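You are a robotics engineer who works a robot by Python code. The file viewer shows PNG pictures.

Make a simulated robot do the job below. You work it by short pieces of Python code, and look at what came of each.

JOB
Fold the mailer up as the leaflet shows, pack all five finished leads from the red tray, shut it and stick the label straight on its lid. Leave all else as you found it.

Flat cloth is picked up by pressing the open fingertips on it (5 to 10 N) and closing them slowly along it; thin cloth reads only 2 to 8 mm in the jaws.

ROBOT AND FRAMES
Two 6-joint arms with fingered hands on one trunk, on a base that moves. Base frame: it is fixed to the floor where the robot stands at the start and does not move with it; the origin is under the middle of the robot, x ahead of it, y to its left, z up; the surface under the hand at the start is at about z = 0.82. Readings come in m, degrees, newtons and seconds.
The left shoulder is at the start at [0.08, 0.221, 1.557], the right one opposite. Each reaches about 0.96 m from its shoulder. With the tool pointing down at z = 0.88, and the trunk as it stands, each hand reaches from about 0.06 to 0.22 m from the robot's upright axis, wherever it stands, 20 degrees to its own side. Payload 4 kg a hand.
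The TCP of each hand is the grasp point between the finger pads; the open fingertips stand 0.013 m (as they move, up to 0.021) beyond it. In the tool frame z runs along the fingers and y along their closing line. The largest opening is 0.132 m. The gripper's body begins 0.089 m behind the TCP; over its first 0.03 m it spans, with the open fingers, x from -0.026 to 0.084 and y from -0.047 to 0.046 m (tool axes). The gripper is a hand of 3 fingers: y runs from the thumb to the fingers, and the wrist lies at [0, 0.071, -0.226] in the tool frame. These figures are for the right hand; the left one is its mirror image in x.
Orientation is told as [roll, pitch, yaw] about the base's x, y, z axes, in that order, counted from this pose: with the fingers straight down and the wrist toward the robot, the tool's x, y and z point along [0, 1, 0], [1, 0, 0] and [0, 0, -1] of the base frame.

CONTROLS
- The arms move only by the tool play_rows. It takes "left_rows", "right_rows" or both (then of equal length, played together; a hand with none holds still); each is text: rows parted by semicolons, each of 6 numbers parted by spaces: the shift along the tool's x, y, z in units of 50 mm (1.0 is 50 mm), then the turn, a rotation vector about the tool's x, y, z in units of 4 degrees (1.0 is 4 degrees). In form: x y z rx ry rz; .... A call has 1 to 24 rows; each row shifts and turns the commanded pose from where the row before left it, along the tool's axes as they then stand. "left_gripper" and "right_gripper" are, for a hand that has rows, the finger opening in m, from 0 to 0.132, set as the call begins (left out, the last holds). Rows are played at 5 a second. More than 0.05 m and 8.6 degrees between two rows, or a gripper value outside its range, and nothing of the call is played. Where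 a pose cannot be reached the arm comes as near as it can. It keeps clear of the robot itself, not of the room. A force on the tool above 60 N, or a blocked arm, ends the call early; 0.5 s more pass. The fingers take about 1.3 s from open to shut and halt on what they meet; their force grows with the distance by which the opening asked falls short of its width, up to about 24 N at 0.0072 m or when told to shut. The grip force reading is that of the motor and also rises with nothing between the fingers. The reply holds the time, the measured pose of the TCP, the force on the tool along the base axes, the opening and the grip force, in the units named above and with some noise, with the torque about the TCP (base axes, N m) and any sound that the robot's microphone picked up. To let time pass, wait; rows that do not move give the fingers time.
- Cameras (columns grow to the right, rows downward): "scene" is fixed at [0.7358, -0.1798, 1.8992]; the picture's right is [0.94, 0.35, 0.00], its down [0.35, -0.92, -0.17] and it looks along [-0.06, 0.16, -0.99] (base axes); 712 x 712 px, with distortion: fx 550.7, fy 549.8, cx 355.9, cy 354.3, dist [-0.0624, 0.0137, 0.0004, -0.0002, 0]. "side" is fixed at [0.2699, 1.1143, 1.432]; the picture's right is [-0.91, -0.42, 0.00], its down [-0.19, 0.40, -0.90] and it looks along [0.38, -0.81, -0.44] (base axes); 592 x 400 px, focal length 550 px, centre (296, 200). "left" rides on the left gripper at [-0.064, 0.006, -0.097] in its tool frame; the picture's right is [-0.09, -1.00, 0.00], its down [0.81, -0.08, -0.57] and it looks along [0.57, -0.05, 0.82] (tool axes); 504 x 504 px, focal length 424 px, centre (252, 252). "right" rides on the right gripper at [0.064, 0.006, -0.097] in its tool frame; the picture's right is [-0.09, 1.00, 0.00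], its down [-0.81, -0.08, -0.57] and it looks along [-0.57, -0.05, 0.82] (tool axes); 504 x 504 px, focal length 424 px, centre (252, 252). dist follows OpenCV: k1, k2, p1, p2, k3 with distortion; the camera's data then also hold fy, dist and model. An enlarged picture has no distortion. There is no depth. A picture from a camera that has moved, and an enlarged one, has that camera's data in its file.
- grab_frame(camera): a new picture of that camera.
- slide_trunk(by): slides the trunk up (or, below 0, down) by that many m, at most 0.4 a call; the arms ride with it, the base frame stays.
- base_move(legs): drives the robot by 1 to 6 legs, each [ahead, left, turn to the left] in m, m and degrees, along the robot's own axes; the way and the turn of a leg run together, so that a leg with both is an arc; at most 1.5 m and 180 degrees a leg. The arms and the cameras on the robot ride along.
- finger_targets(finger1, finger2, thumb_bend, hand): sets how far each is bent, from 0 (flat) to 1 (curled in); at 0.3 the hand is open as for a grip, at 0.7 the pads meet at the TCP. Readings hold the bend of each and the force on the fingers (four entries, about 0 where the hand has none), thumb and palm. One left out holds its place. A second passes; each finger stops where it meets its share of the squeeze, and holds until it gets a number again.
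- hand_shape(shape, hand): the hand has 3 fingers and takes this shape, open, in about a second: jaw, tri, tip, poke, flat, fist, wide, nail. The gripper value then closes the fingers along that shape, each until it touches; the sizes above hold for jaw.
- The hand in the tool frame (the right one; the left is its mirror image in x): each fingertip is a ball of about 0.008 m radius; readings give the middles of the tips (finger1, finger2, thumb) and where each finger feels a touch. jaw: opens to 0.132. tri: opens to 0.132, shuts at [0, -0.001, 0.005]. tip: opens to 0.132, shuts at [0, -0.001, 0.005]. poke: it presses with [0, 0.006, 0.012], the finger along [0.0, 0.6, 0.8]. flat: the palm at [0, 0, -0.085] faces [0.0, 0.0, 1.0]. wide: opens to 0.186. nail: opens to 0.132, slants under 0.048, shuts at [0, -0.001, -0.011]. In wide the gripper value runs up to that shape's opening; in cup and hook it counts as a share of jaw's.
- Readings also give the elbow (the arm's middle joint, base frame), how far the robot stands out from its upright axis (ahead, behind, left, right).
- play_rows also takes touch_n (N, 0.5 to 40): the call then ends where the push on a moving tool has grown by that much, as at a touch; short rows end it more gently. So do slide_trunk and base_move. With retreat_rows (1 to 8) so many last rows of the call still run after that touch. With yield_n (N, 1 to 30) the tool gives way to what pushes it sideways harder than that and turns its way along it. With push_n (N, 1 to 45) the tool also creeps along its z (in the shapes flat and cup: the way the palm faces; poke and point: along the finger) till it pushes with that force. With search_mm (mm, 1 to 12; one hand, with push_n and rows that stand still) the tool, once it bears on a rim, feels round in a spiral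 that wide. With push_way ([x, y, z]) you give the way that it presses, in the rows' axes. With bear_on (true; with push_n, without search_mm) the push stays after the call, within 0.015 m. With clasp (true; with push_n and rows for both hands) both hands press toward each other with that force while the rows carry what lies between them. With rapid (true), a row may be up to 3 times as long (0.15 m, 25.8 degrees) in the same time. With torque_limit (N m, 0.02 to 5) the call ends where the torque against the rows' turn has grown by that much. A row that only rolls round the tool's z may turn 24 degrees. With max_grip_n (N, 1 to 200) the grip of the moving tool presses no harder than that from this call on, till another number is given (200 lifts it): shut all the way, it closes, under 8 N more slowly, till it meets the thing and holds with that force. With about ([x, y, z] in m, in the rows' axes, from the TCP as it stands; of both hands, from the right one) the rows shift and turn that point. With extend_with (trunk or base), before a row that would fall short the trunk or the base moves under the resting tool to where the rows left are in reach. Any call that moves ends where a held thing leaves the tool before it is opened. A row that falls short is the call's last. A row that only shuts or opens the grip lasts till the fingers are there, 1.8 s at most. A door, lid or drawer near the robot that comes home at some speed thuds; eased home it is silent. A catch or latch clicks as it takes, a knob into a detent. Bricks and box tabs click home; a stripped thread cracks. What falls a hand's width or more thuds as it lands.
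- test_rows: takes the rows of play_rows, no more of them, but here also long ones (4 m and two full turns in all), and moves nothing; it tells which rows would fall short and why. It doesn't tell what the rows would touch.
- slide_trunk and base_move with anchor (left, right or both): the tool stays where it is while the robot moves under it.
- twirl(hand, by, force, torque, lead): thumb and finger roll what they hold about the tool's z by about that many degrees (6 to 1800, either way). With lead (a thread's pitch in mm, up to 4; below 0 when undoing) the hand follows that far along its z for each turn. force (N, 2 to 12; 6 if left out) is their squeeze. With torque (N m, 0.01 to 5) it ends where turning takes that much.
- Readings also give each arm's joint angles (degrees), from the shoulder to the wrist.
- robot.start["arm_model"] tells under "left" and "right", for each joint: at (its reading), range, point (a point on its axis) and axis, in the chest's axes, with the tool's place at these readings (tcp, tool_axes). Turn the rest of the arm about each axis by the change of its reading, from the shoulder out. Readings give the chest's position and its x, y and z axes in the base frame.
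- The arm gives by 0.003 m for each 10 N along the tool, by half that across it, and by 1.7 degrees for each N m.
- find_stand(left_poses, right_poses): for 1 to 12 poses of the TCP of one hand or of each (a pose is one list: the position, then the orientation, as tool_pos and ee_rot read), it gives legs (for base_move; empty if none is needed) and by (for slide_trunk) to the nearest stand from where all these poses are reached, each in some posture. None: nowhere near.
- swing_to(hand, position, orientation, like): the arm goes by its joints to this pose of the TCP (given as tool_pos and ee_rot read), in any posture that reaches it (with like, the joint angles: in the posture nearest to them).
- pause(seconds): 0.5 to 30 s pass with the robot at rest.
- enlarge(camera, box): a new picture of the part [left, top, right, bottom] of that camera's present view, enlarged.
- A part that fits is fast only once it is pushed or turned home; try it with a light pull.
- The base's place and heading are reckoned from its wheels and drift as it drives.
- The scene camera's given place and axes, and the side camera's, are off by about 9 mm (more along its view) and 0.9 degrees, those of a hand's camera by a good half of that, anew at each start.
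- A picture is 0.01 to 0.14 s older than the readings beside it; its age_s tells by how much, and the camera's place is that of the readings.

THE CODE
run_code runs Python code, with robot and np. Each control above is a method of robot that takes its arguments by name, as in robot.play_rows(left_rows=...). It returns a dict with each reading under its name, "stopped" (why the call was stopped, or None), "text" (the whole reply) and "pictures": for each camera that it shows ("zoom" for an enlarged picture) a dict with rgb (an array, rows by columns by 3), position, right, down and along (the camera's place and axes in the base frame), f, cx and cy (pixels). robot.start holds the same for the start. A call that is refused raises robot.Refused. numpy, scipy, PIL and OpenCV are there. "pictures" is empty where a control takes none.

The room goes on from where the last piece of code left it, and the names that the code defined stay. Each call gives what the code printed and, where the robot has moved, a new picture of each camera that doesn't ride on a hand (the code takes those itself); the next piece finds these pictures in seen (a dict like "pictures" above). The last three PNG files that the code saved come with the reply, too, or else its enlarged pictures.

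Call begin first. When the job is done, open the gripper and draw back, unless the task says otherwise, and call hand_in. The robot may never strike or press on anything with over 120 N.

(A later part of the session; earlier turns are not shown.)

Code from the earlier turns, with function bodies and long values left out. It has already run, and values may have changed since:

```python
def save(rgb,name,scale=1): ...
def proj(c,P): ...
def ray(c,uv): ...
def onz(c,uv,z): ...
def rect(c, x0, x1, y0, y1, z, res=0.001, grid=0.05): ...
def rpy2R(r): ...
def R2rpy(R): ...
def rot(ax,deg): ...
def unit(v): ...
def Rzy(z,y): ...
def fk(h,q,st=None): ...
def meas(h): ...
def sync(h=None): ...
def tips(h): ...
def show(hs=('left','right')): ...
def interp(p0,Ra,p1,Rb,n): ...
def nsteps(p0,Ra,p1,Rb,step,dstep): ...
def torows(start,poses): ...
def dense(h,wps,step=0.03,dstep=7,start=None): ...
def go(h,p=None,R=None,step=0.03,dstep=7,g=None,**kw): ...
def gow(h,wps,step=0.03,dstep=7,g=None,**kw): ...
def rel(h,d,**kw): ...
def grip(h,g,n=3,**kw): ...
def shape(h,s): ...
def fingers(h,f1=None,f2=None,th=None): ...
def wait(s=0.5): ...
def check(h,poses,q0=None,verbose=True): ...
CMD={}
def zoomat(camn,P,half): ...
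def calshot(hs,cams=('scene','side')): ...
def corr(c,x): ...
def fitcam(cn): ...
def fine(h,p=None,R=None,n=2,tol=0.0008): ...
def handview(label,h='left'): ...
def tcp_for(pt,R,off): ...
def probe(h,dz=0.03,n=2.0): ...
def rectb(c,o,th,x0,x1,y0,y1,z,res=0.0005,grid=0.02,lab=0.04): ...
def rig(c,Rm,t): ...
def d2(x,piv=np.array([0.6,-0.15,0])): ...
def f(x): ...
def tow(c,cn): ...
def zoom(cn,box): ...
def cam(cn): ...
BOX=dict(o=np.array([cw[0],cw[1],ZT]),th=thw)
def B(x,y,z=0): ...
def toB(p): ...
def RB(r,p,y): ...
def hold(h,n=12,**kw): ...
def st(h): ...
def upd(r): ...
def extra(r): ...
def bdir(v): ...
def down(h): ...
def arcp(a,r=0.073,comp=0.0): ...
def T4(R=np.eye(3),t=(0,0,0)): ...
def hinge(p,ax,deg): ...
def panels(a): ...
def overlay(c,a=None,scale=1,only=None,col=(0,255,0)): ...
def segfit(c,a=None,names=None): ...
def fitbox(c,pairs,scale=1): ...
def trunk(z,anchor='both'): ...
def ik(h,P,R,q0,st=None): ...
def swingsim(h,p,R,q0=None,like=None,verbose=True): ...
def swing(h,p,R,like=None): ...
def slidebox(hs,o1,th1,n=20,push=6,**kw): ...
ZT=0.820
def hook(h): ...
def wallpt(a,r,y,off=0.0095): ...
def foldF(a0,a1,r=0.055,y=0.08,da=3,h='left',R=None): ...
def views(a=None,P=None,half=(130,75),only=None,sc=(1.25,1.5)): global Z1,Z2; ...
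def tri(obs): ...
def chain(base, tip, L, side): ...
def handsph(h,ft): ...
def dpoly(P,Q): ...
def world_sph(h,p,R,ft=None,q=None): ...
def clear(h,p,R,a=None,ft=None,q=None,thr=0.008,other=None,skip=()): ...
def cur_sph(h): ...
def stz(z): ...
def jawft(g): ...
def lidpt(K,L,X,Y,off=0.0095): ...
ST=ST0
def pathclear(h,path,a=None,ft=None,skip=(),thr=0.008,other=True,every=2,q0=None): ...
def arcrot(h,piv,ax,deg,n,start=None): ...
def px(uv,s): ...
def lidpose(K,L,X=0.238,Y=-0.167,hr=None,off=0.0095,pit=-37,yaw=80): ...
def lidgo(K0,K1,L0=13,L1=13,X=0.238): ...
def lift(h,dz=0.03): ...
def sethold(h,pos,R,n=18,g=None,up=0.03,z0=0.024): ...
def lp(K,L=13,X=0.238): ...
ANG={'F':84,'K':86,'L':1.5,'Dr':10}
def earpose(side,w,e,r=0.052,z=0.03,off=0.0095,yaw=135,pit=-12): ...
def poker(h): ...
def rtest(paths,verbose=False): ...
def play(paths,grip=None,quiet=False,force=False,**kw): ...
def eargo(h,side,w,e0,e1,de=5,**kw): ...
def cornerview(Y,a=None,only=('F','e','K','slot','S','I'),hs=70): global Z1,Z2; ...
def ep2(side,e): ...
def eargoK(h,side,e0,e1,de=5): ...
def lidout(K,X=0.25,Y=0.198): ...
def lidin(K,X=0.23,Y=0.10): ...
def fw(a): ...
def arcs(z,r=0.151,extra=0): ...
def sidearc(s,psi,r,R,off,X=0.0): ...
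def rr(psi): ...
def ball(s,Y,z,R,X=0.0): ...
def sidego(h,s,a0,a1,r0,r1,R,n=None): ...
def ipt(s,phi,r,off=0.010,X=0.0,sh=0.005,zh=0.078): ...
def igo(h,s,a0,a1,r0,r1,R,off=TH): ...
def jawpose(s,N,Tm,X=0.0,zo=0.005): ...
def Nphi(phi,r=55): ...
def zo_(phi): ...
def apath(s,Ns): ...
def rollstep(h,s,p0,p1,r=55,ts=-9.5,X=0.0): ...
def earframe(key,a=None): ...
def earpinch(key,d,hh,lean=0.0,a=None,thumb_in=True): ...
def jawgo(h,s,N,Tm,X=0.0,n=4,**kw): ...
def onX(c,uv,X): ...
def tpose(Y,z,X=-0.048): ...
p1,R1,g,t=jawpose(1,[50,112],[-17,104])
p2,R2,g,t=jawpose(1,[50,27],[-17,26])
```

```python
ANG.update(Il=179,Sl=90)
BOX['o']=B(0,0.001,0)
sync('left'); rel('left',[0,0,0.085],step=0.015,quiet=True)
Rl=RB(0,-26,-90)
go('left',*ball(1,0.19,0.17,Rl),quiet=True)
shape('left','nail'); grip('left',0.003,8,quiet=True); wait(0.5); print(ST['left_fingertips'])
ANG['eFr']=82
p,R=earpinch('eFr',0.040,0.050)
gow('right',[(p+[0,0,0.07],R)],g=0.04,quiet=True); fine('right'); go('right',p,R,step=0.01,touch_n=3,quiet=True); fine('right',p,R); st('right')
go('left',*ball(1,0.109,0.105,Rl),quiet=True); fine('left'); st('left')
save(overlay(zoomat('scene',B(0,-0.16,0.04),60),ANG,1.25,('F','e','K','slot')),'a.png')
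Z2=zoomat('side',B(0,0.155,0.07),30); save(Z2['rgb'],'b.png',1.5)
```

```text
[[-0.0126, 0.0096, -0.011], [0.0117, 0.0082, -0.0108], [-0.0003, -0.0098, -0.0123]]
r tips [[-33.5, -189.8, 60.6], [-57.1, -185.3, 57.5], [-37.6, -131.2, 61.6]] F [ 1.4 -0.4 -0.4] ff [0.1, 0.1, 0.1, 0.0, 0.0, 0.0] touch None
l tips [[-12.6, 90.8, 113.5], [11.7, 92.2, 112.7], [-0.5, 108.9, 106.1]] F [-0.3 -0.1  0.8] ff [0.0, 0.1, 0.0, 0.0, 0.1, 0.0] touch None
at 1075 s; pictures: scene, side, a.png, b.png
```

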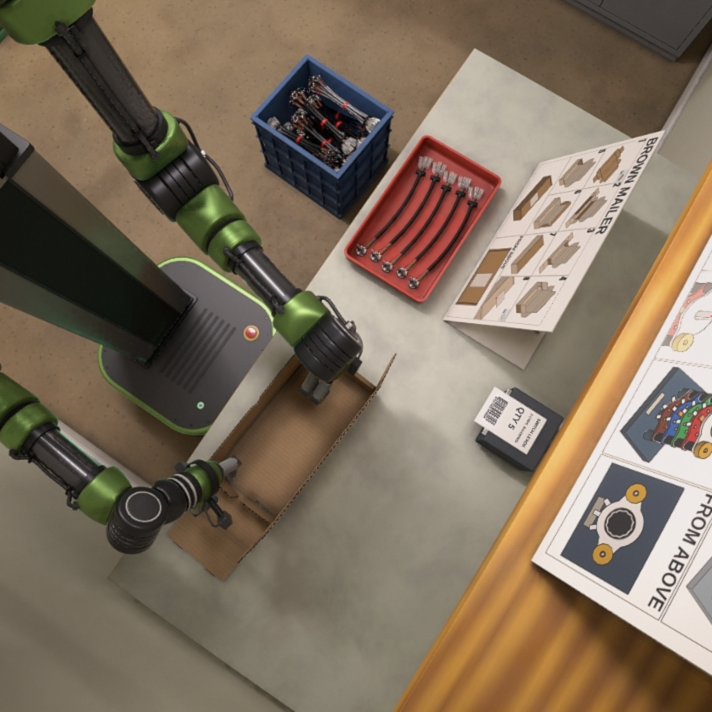

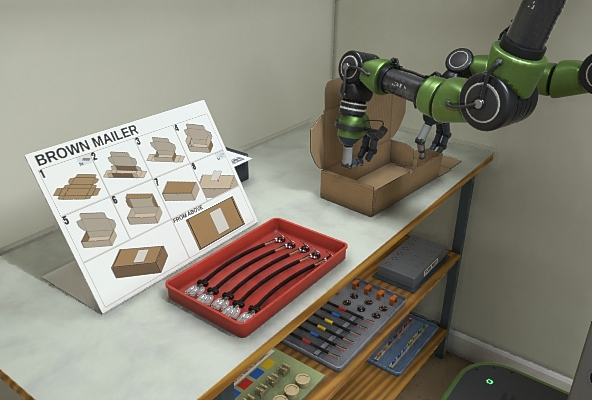

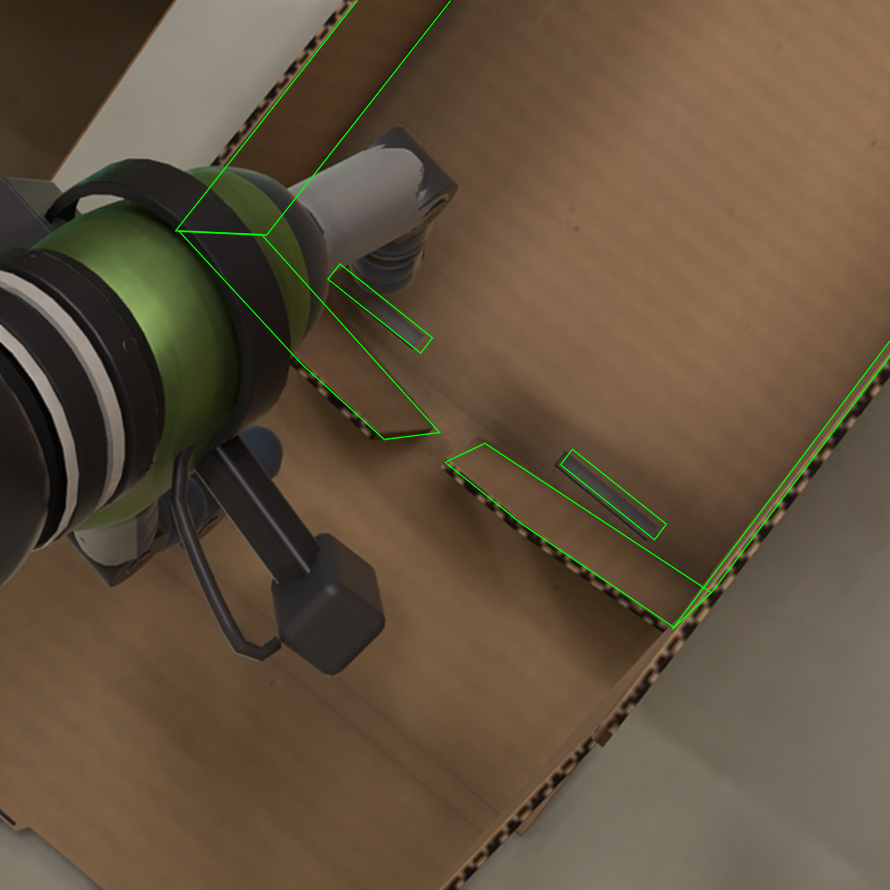

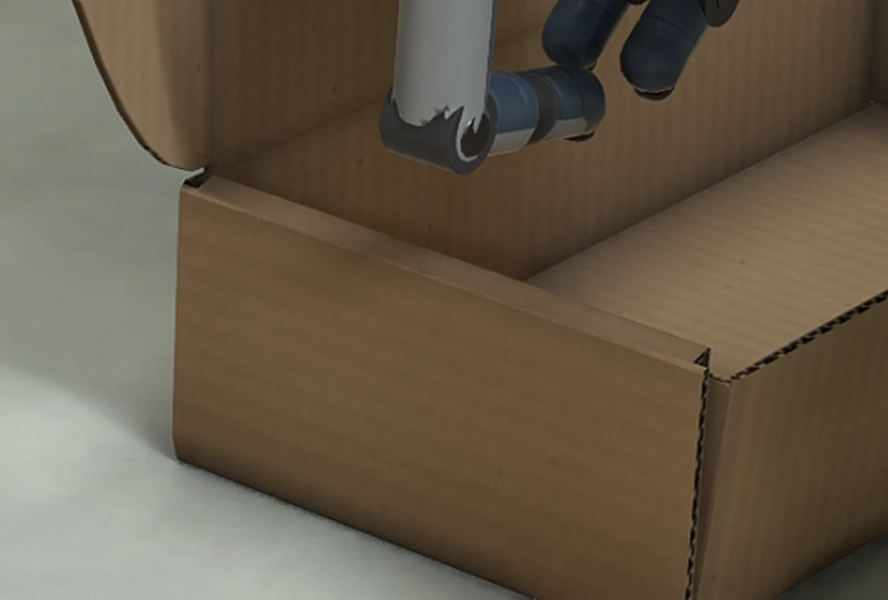

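```python
grip('right',0.0,6,max_grip_n=16,quiet=True)
pl=[earpinch('eFr',0.040,0.050,a={**ANG,'F':F}) for F in np.linspace(85,93,6)[1:]]
play({'right':pl+[pl[-1]]*3},quiet=True); st('right'); ANG['F']=90
Rl=RB(0,-31,-90); pw=(Rl.T@np.array([0,0,-1.0])).round(3).tolist()
go('left',*ball(1,0.110,0.098,Rl),quiet=True); fine('left')
rel('left',[0,0,-0.018],step=0.002,touch_n=3,quiet=True); st('left'); sync('left')
for n in (15,28,38):
    r=play({'left':[CMD['left']]*7},push_n=n,push_way=pw,quiet=True); print(n,extra(r),ST['left_mean force']); st('left'); sync('left')
    if 'click' in r['text']: break
Z2=zoomat('side',B(0,0.155,0.06),30); save(Z2['rgb'],'b.png',1.5)
lift('left',0.03); wait(0.5)
Z2=zoomat('side',B(0,0.155,0.06),30); save(Z2['rgb'],'c.png',1.5)
```

```text
r tips [[-22.4, -169.9, 55.6], [-46.0, -166.3, 55.6], [-32.1, -153.5, 58.2]] F [-0.9  0.6  1. ] ff [7.6, 7.9, 0.0, 0.0, 15.8, 0.1] touch [[-21.6, -164.0, 56.3], [-44.0, -161.2, 56.4], [-33.6, -158.8, 57.8]]
l tips [[-11.9, 91.6, 92.0], [12.4, 92.8, 91.2], [1.6, 109.9, 82.1]] F [-0.6  0.   0.6] ff [0.0, 0.1, 0.1, 0.0, 0.6, 0.0] touch [None, None, [0.6, 152.8, 78.0]]
15 heard: click, click [-2.06, 0.2, 12.6]
l tips [[-11.5, 90.8, 89.6], [12.8, 92.1, 88.9], [1.2, 108.6, 80.8]] F [-2.9 -0.  15.5] ff [0.0, 0.1, 0.1, 0.1, 14.9, 0.1] touch [None, None, [1.2, 151.0, 77.5]]
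at 1090 s; pictures: scene, side, b.png, c.png
```

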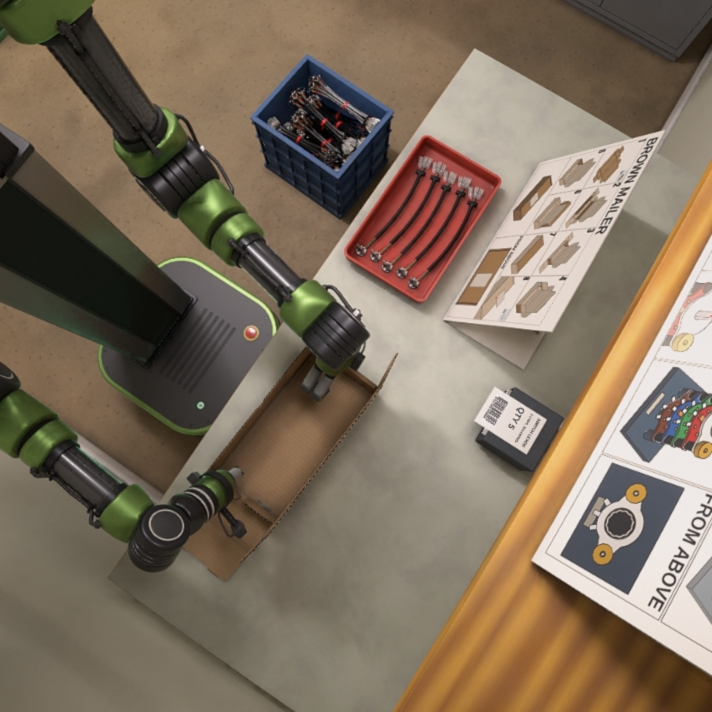

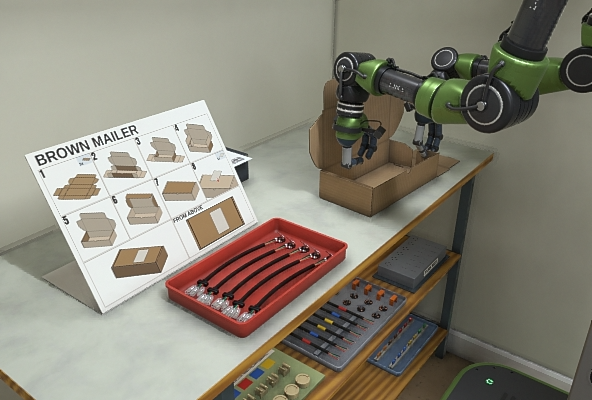

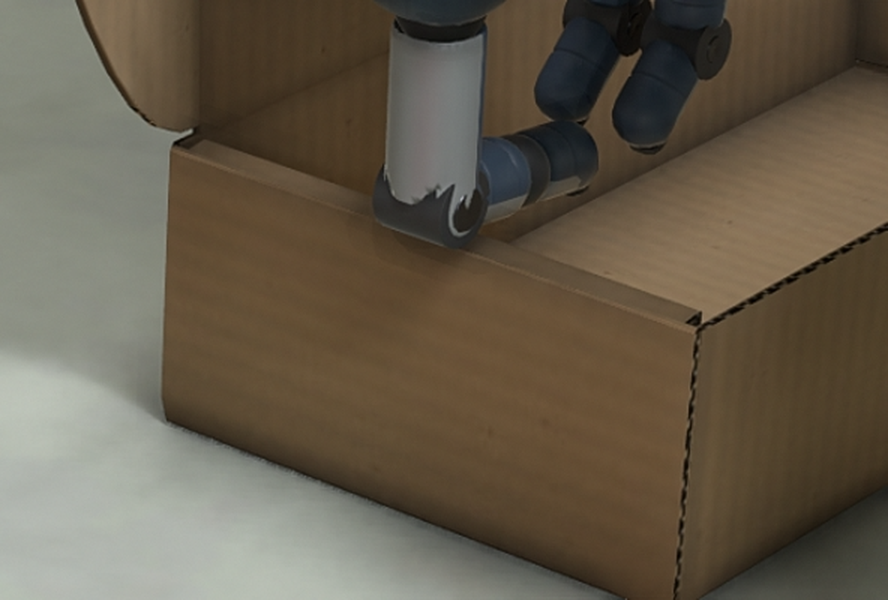

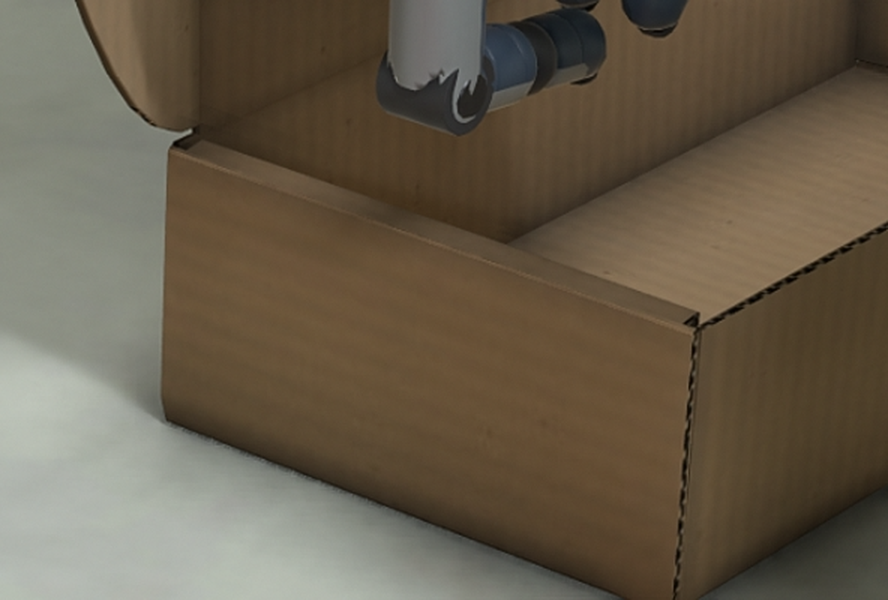

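```python
go('left',*ball(1,0.110,0.092,Rl),quiet=True); fine('left')
rel('left',[0,0,-0.014],step=0.002,touch_n=3,quiet=True); sync('left')
for n in (22,36):
    r=play({'left':[CMD['left']]*6},push_n=n,push_way=pw,quiet=True); print(n,extra(r),ST['left_mean force']); st('left'); sync('left')
Z2=zoomat('side',B(0,0.155,0.06),30); save(Z2['rgb'],'b.png',1.5)
lift('left',0.03); wait(0.5)
r=grip('right',0.04,5,quiet=True); print(extra(r)); sync('right'); rel('right',[0,0,0.07],step=0.015,quiet=True)
go('left',*ball(1,0.20,0.17,Rl),quiet=True); wait(0.5)
Z2=zoomat('side',B(0,0.155,0.06),30); save(Z2['rgb'],'c.png',1.5)
ANG.update(F=86,Il=180)
Z1=zoomat('scene',B(0,-0.03,0.04),130); save(overlay(Z1,ANG,1.25),'a.png')
```

```text
22  [-2.97, -0.39, 16.73]
l tips [[-12.1, 91.7, 89.1], [12.2, 92.8, 88.4], [0.6, 109.0, 80.8]] F [-3.4 -2.  20.2] ff [0.0, 0.0, 0.0, 0.0, 20.7, 0.0] touch [None, None, [0.9, 152.6, 77.8]]
36  [-6.12, -2.1, 31.69]
l tips [[-12.0, 93.2, 85.6], [12.3, 94.5, 85.1], [0.6, 110.8, 77.9]] F [-7.  -3.4 36.4] ff [0.0, 0.0, 0.0, 0.1, 36.2, 0.0] touch [None, None, [0.5, 154.3, 75.9]]
at 1108 s; pictures: scene, side, b.png, c.png, a.png
```

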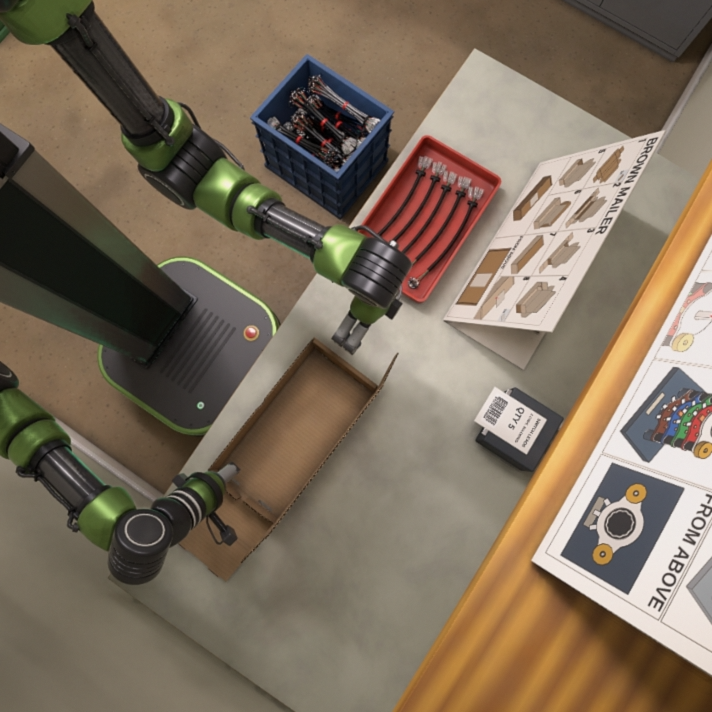

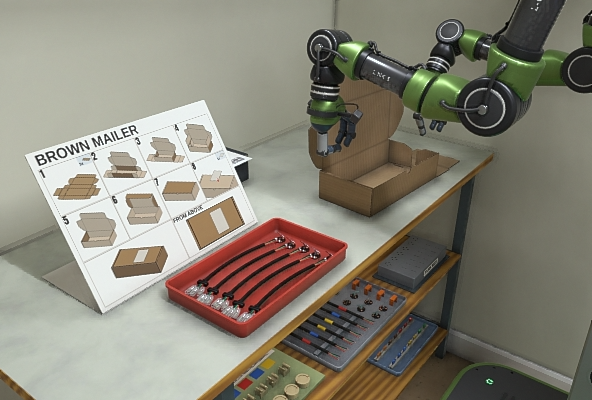

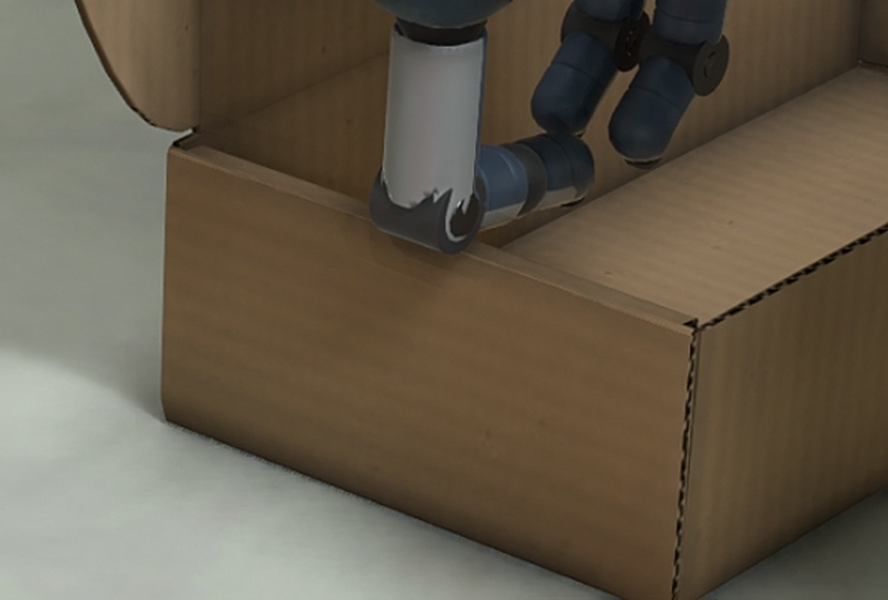

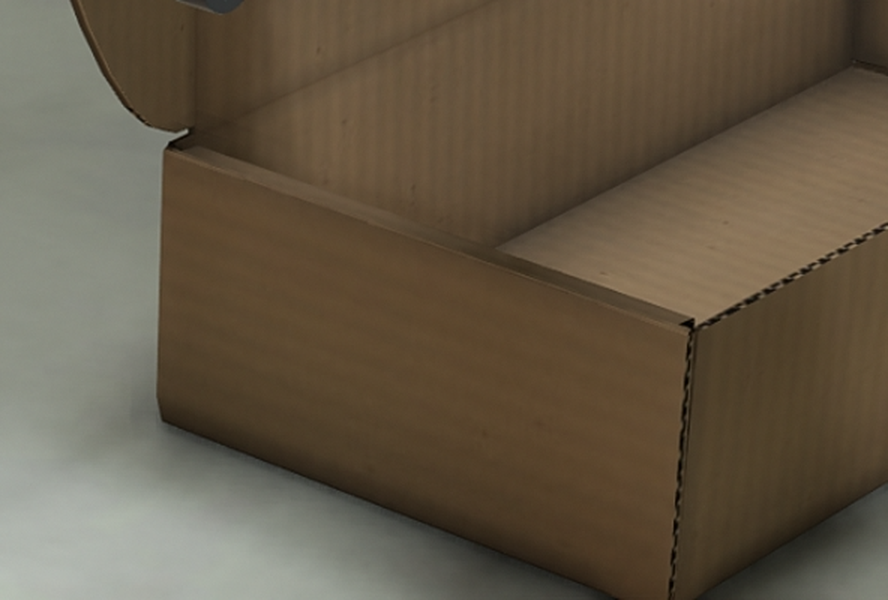

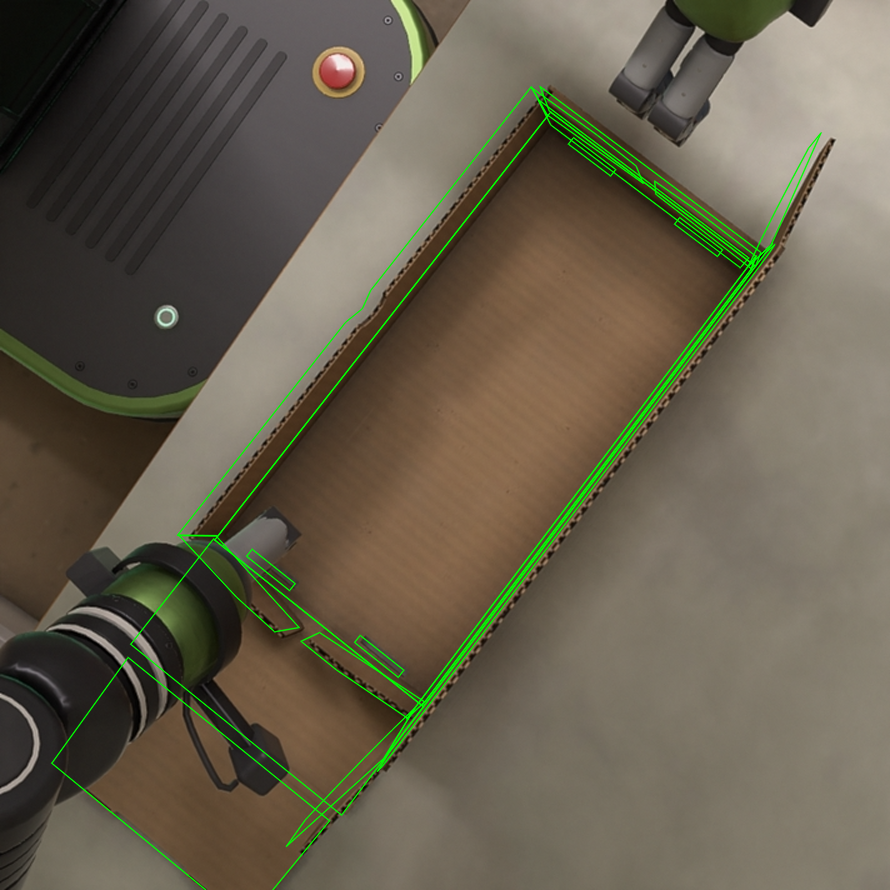

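```python
fitbox(Z1,[((40,-151.5,3),(384,656)),((76.5,158,76),(770,250)),((-76.5,158,76),(549,89))],1.25)
ANG.update(F=90,K=90)
go('right',B(-0.06,-0.22,0.20),RB(0,0,-90),quiet=True)
shape('left','jaw'); grip('left',0.04,4,quiet=True)
p1,R1,g,t=jawpose(1,[32,112],[-25,106]); p2,R2,g,t=jawpose(1,[32,48],[-25,48])
B0=dict(o=BOX['o'].copy(),th=BOX['th']); newo=np.array([0.503,0.040,ZT]); newth=0.0
def carry(p,R,o1,th1,s=1.0):
    o=B0['o']+(o1-B0['o'])*s; Q=rot([0,0,1],(th1-B0['th'])*s); return o+Q@(p-B0['o']),Q@R
pe,Re=carry(p2,R2,newo,newth)
pathclear('left',dense('left',[(p1,R1),(p2,R2)]),ANG,jawft(0.04)); check('left',[(p2,R2),(pe,Re),(pe+[0,0,0.06],Re)])
gow('left',[(p1,R1)],quiet=True); fine('left'); go('left',p2,R2,step=0.01,touch_n=3,quiet=True); fine('left',p2,R2)
grip('left',0.0,7,max_grip_n=18,quiet=True); st('left'); print(ST['left_finger_gap'])
pl=[carry(p2,R2,newo,newth,s) for s in np.linspace(0,1,15)[1:]]
r=play({'left':pl+[pl[-1]]*3}); st('left')
BOX['o']=newo; BOX['th']=newth
Z1=zoomat('scene',B(0,-0.03,0.04),130); save(overlay(Z1,ANG,1.25),'a.png')
```

```text
box [ 0.4957 -0.021  -4.1131] [ 1.6 -0.4 -2.6  1.8  1.  -1.4]
path left err 0 qmin [ -20.    8.    0.   72.  -38. -103.  -93.] qmax [ -4.  12.   0.  95. -16. -95. -74.] {}
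check left err 0.0 qend [ -12.    8.    0.   87.  -40. -102.  -84.] qmin [ -20.    8.    0.   72.  -40. -102.  -84.] qmax [-12.  12.   0.  87. -38. -94. -74.]
l tips [[-11.5, 142.9, 48.0], [12.4, 143.7, 47.9], [0.4, 164.2, 49.6]] F [-0.3  0.7  0.7] ff [8.7, 8.5, 0.1, 0.1, 17.3, 0.1] touch [[-11.6, 149.1, 48.6], [12.3, 149.2, 47.3], [-0.3, 158.2, 50.0]]
0.0055
l tips [[-19.7, 204.0, 48.5], [4.0, 206.5, 48.4], [-9.3, 226.1, 50.1]] F [ 0.4 -0.7  0.4] ff [8.1, 9.3, 0.1, 0.0, 17.2, 0.0] touch [[-19.3, 210.6, 48.5], [3.6, 211.4, 48.7], [-9.2, 220.2, 51.0]]
at 1126 s; pictures: scene, side, a.png
```

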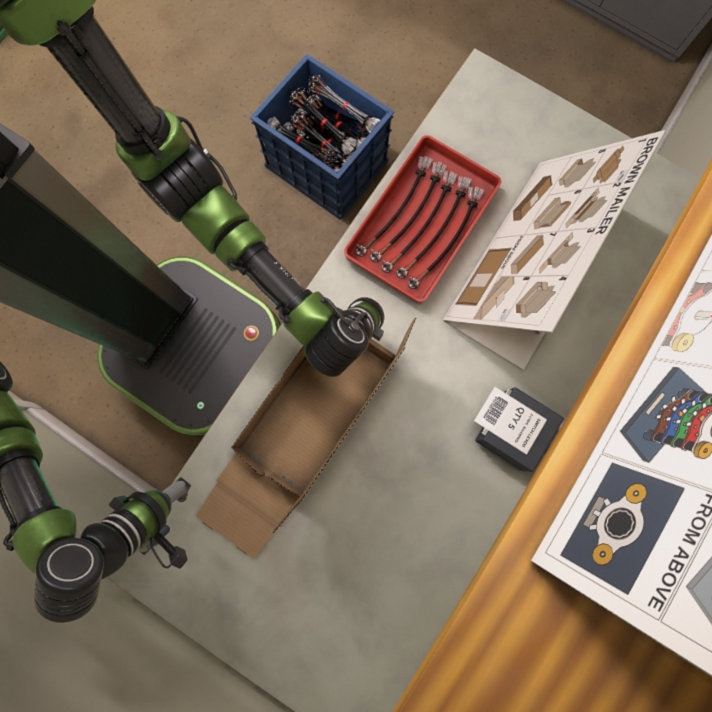

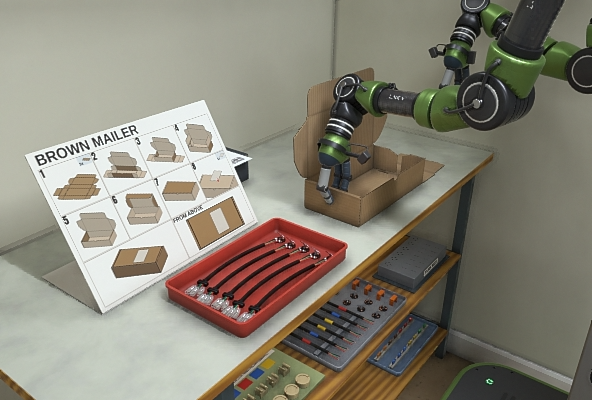

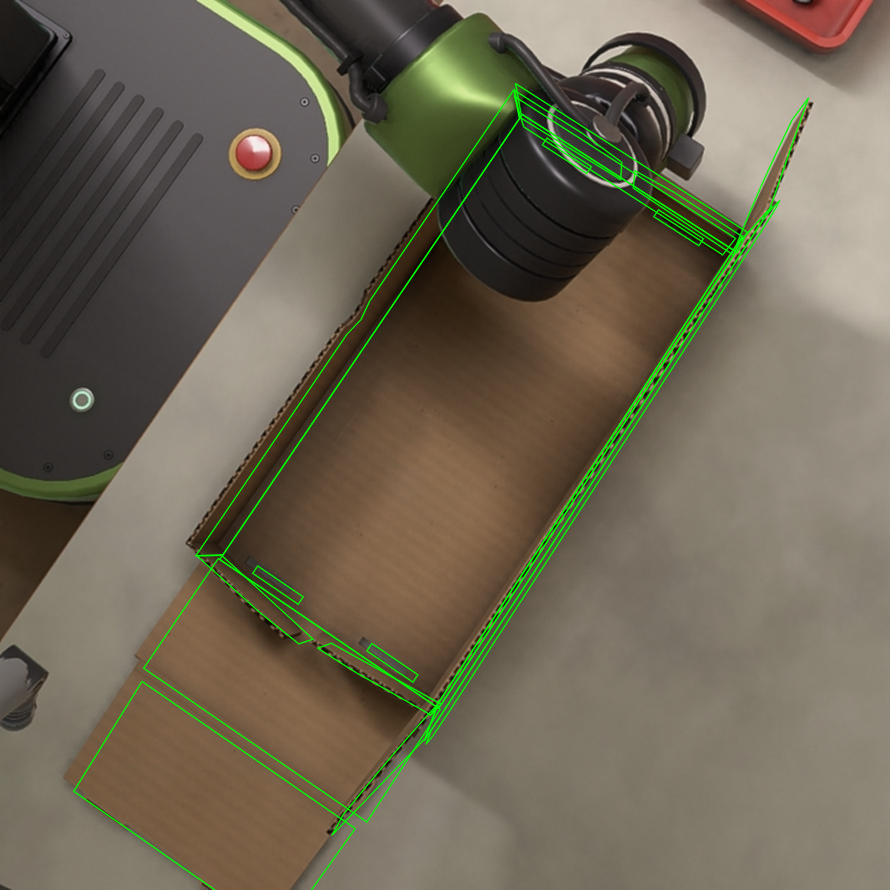

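```python
grip('left',0.04,4,quiet=True); sync('left')
Rh=RB(0,2.5,-90)
go('left',B(-0.005,0.138,0.045),Rh,g=0.132,step=0.01,quiet=True); wait(0.5)
go('left',B(-0.005,0.138,0.028),Rh,quiet=True); fine('left')
rel('left',[0,0,-0.016],step=0.002,touch_n=3,quiet=True)
play({'left':[CMD['left']]*6},push_n=26,bear_on=True); st('left')
Z1=zoomat('scene',B(0,-0.17,0.04),80); save(overlay(Z1,ANG,1.25),'a.png')
sync('right'); print(CMD['right'][0],ST['right_joint angles'])
pl=[(np.array([0.46,-0.24,1.04]),rpy2R([0,-30,-60])),(np.array([0.48,-0.24,1.02]),rpy2R([0,-50,0])),(np.array([0.46,-0.24,1.02]),rpy2R([0,-35,55])),(np.array([0.46,-0.24,1.02]),rpy2R([0,-15,90]))]
d=dense('right',pl); print(len(d)); pathclear('right',d,ANG,jawft(0.04))
```

```text
l tips [[-14.6, 64.4, 9.2], [9.8, 64.7, 8.2], [-1.9, 214.1, 8.6]] F [-3.5  5.4 22.4] ff [8.6, 13.9, 0.1, 0.0, 0.6, 0.0] touch [[-14.0, 60.5, 3.4], [8.9, 59.7, 3.3], [-2.1, 214.6, -0.5]]
[ 0.4176 -0.2352  1.0223] [14.0, -4.3, 0.0, 115.9, 43.5, -112.3, 97.1]
31
path right err 12 qmin [  -5.  -14.    0.  109.  -27. -115. -101.] qmax [ 12.   3.   0. 121.  39. -98.  94.] {}
at 1136 s; pictures: scene, side, a.png
```

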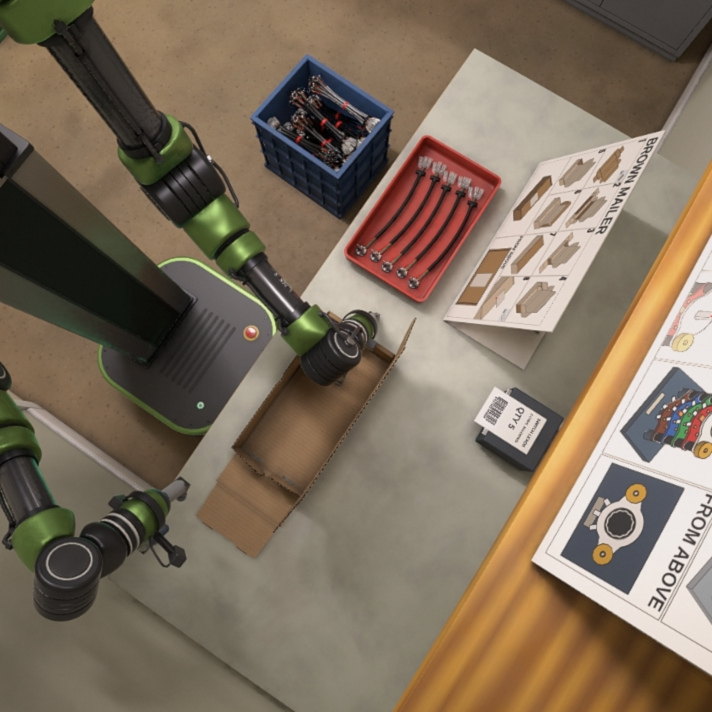

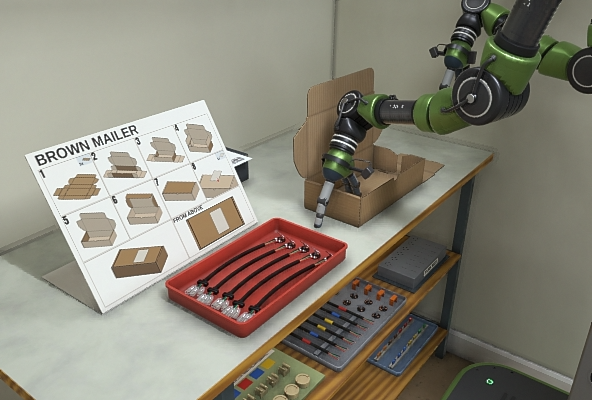

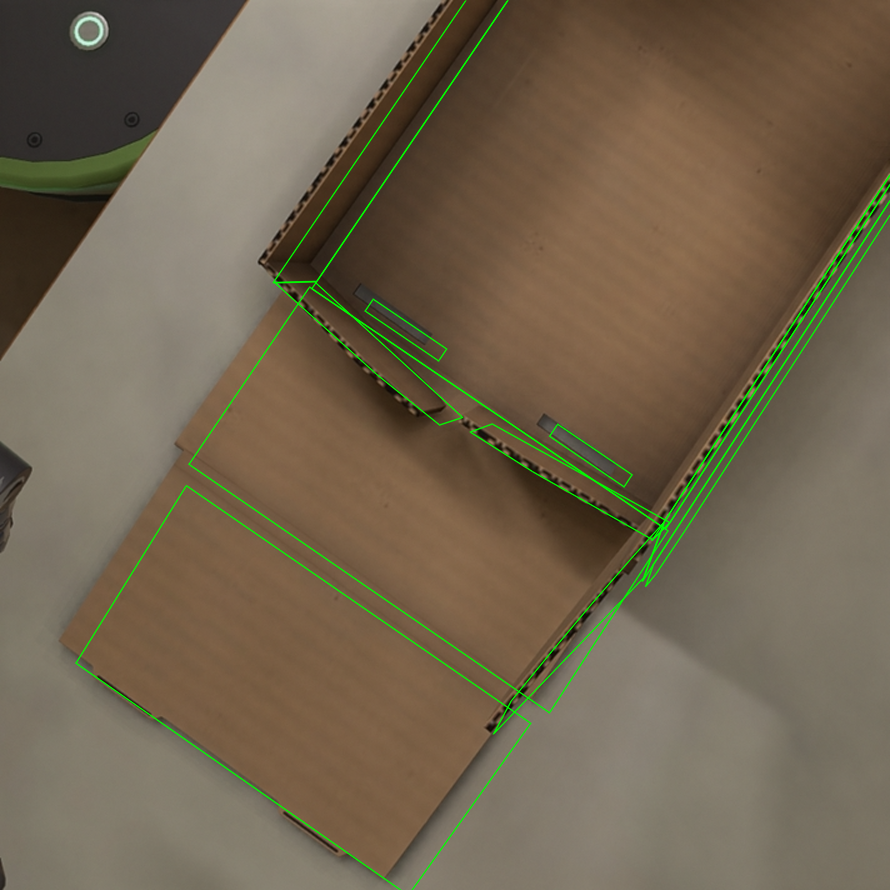

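```python
fitbox(Z1,[((-40,-151.5,3),(391,314)),((40,-151.5,3),(577,446)),((-76.5,-155,74.5),(262,263)),((-76.5,-232,3),(177,444)),((-73,-310,3),(62,638)),((73,-310,3),(387,878))],1.25)
ANG.update(eFr=83,eKr=86,L=-2,Dr=8)
def turnpath(y,sg):
    return [(np.array([0.48,y,0.99]),rpy2R([0,-30,-60*sg])),(np.array([0.52,y,0.97]),rpy2R([0,-55,0])),(np.array([0.50,y,0.97]),rpy2R([0,-42,55*sg])),(np.array([0.48,y,0.97]),rpy2R([0,-20,90*sg]))]
pl=turnpath(-0.26,1)
d=dense('right',pl); print(len(d)); pathclear('right',d,ANG,jawft(0.04))
for i in range(0,len(d),20): print(rtest({'right':d[:i+20]})[:200]) if i==0 else None
```

```text
box [ 0.4991  0.0421 -1.0117] [ 3.7 -1.4  0.2 -4.7  1.3 -0.6  0.9  0.5 -9.   0.5  2.9  5.3]
32
path right err 0 qmin [  -2.  -12.    0.   99.  -20. -114. -101.] qmax [ 18.   5.   0. 114.  39. -81.  93.] {}
every row is in reach
right fingertips at the last pose, as now bent (base frame): [[0.611, -0.401, 0.987], [0.614, -0.425, 0.988], [0.576, -0.418, 0.944]]
at 1136 s; pictures: scene, side
```

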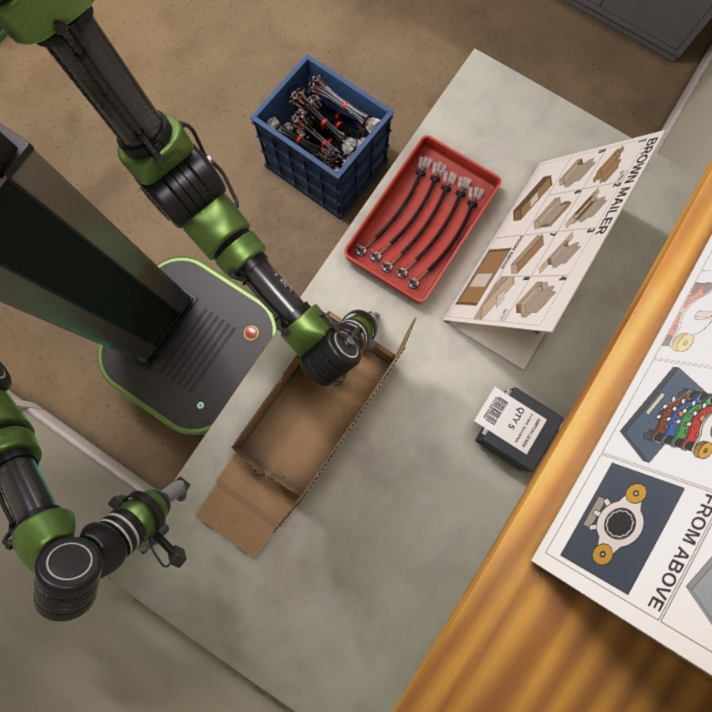

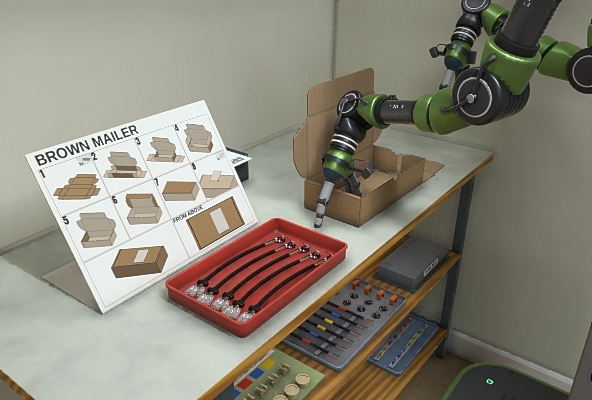

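```python
gow('right',pl,quiet=True); wait(0.5); sync('right'); show(('right',))
FPm=np.array([0,0.074,0.005])
def fpose(X,Y,z,yaw=90,pit=0,roll=0): R=RB(roll,pit,yaw); return tcp_for(B(X,Y,z),R,FPm),R
def earrod(key,e,r,hh,off=0.0095,yaw=90,pit=0):
    P0,u,v,n=earframe(key,{**ANG,key:e}); R=RB(0,pit,yaw)
    xa=rot([0,0,1],-BOX['th'])@R[:,0]
    c=P0+r*u+hh*v+n*(off+0.012*abs(xa@n)); return tcp_for(B(*c),R,FPm),R
ftO=jawft(0.132)
pd=[fpose(0.035,-0.198,0.15,pit=-8),fpose(0.078,-0.198,0.15,pit=-8)]
pathclear('right',dense('right',pd),ANG,ftO)
for key,yf in (('eFr',lambda e:90),('eKr',lambda e:90-(e-80)*0.7)):
    for e in (75,90,110,130):
        p,R=earrod(key,e,0.046,0.042,yaw=yf(e)); print(key,e,(toB(p+R@FPm)*1000).round(),end=' '); check('right',[(p,R)]); print('   ',clear('right',p,R,{**ANG,key:e},ftO,other=cur_sph('left')))
```

```text
right p [ 0.4809 -0.2597  0.9677] rpy [0.1, -19.9, 90.0] F [-0.16, 0.27, 0.0] gap 0.0401 gf 0.0 ff [0.0, 0.0, 0.0, 0.0, 0.1, 0.0] q [6.5, 4.1, 0.0, 99.5, -20.4, -100.6, -100.8]
path right err 0 qmin [  -4.    8.    0.   79.  -32. -101.  -96.] qmax [  1.  19.   0.  94. -27. -99. -90.] {'f0prox/Dr': 2, 'f0mid/Dr': -7, 'f0dist/Dr': -6, 'f0TIP/Dr': -6, 'f1prox/Dr': 3, 'f1mid/Dr': -4, 'f1dist/Dr': -4, 'f1TIP/Dr': -4}
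eFr 75 [ -35. -179.   48.] check right err 0.0 qend [-12.   3.   0.  83. -39. -95. -77.] qmin [-12.   3.   0.  83. -39. -95. -77.] qmax [-12.   3.   0.  83. -39. -95. -77.]
    {'f0mid/eFr': 5, 'f0dist/eFr': 2, 'f0TIP/eFr': 0, 'f1TIP/eFr': 6}
eFr 90 [ -31. -165.   48.] check right err 0.0 qend [-14.   4.   0.  81. -39. -96. -76.] qmin [-14.   4.   0.  81. -39. -96. -76.] qmax [-14.   4.   0.  81. -39. -96. -76.]
    {'f0mid/eFr': 5, 'f0dist/eFr': 2, 'f0TIP/eFr': 0, 'f1mid/eFr': 4, 'f1dist/eFr': 2, 'f1TIP/eFr': 0}
eFr 110 [ -29. -152.   48.] check right err 0.0 qend [-16.   5.   0.  80. -38. -97. -74.] qmin [-16.   5.   0.  80. -38. -97. -74.] qmax [-16.   5.   0.  80. -38. -97. -74.]
    {'f1mid/eFr': 4, 'f1dist/eFr': 2, 'f1TIP/eFr': 0}
eFr 130 [ -30. -139.   48.] check right err 0.0 qend [-17.   5.   0.  80. -38. -98. -73.] qmin [-17.   5.   0.  80. -38. -98. -73.] qmax [-17.   5.   0.  80. -38. -98. -73.]
    {'f1mid/eFr': 3, 'f1dist/eFr': 2, 'f1TIP/eFr': 0}
eKr 75 [  35. -178.   47.] check right err 0.0 qend [-10.  15.   0.  68. -39. -89. -79.] qmin [-10.  15.   0.  68. -39. -89. -79.] qmax [-10.  15.   0.  68. -39. -89. -79.]
    {'wrist/T': 1, 'f0dist/eKr': 7, 'f0TIP/eKr': 5, 'f1mid/eKr': 5, 'f1dist/eKr': 2, 'f1TIP/eKr': 0}
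eKr 90 [  31. -166.   47.] check right err 0.0 qend [-12.  14.   0.  68. -37. -97. -70.] qmin [-12.  14.   0.  68. -37. -97. -70.] qmax [-12.  14.   0.  68. -37. -97. -70.]
    {'wrist/T': -1, 'f0mid/eKr': 7, 'f0dist/eKr': 5, 'f0TIP/eKr': 3, 'f1mid/eKr': 5, 'f1dist/eKr': 2, 'f1TIP/eKr': 0}
eKr 110 [  30. -148.   47.] check right err 0.0 qend [ -14.   15.    0.   68.  -33. -106.  -56.] qmin [ -14.   15.    0.   68.  -33. -106.  -56.] qmax [ -14.   15.    0.   68.  -33. -106.  -56.]
    {'wrist/T': -6, 'f0mid/eKr': 4, 'f0dist/eKr': 2, 'f0TIP/eKr': 0, 'f1mid/eKr': 5, 'f1dist/eKr': 2, 'f1TIP/eKr': 0}
eKr 130 [  34. -134.   47.] check right err 0.0 qend [ -16.   16.    0.   66.  -26. -113.  -42.] qmin [ -16.   16.    0.   66.  -26. -113.  -42.] qmax [ -16.   16.    0.   66.  -26. -113.  -42.]
    {'wrist/T': -11, 'f0mid/eKr': 4, 'f0dist/eKr': 2, 'f0TIP/eKr': 0, 'f1mid/eKr': 7, 'f1dist/eKr': 4, 'f1TIP/eKr': 2}
at 1145 s; pictures: scene, side
```

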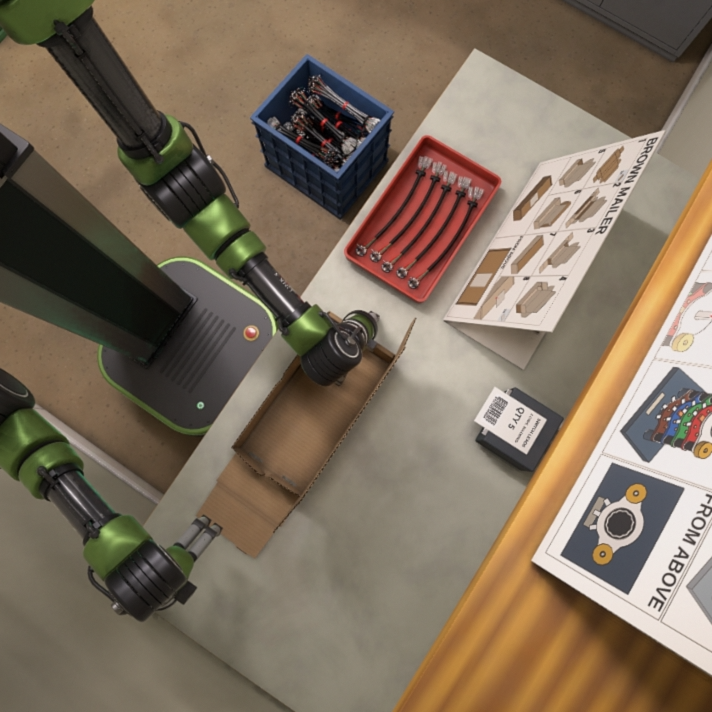

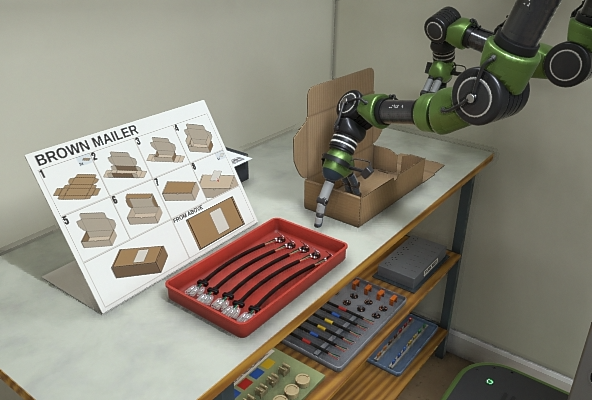

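```python
gow('right',[fpose(0.030,-0.200,0.15,pit=-8)],g=0.132,quiet=True); fine('right')
for X in (0.055,0.068,0.080):
    pl=dense('right',[fpose(X,-0.198,0.15,pit=-8)],step=0.004); r=play({'right':pl+[pl[-1]]*3},quiet=True); print(X,ST['right_mean force'],extra(r),end=' '); st('right')
save(overlay(zoomat('side',B(0.06,0.0,0.12),70),ANG,1.5),'b.png')
gow('right',[fpose(0.030,-0.200,0.15,pit=-8)],step=0.006,quiet=True); gow('right',[fpose(-0.03,-0.22,0.13,pit=-10)],quiet=True); wait(0.5)
Z1=zoomat('scene',B(0.04,-0.15,0.1),70); save(overlay(Z1,ANG,1.25),'a.png')
save(overlay(zoomat('side',B(0.06,0.0,0.12),70),ANG,1.5),'c.png')
```

```text
0.055 [0.18, 0.08, 0.04]  r tips [[43.4, -198.1, 150.9], [67.3, -198.0, 151.2], [56.2, -345.8, 132.1]] F [-0.1 -0.2 -1. ] ff [0.0, 0.1, 0.0, 0.1, 0.0, 0.0] touch None
0.068 [-0.54, -0.2, -0.24]  r tips [[55.3, -197.8, 150.8], [79.2, -197.7, 151.1], [68.5, -345.5, 132.0]] F [-0.7 -0.9  0.1] ff [0.0, 0.6, 0.1, 0.0, 0.0, 0.0] touch [None, [85.8, -197.7, 151.1], None]
0.08 [-1.25, 0.02, -0.42]  r tips [[65.6, -196.9, 150.4], [89.5, -196.8, 150.7], [79.0, -344.6, 131.4]] F [-1.3 -0.  -0.7] ff [0.0, 1.2, 0.1, 0.0, 0.0, 0.0] touch [None, [95.6, -197.1, 149.0], None]
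at 1159 s; pictures: scene, side, b.png, a.png, c.png
```

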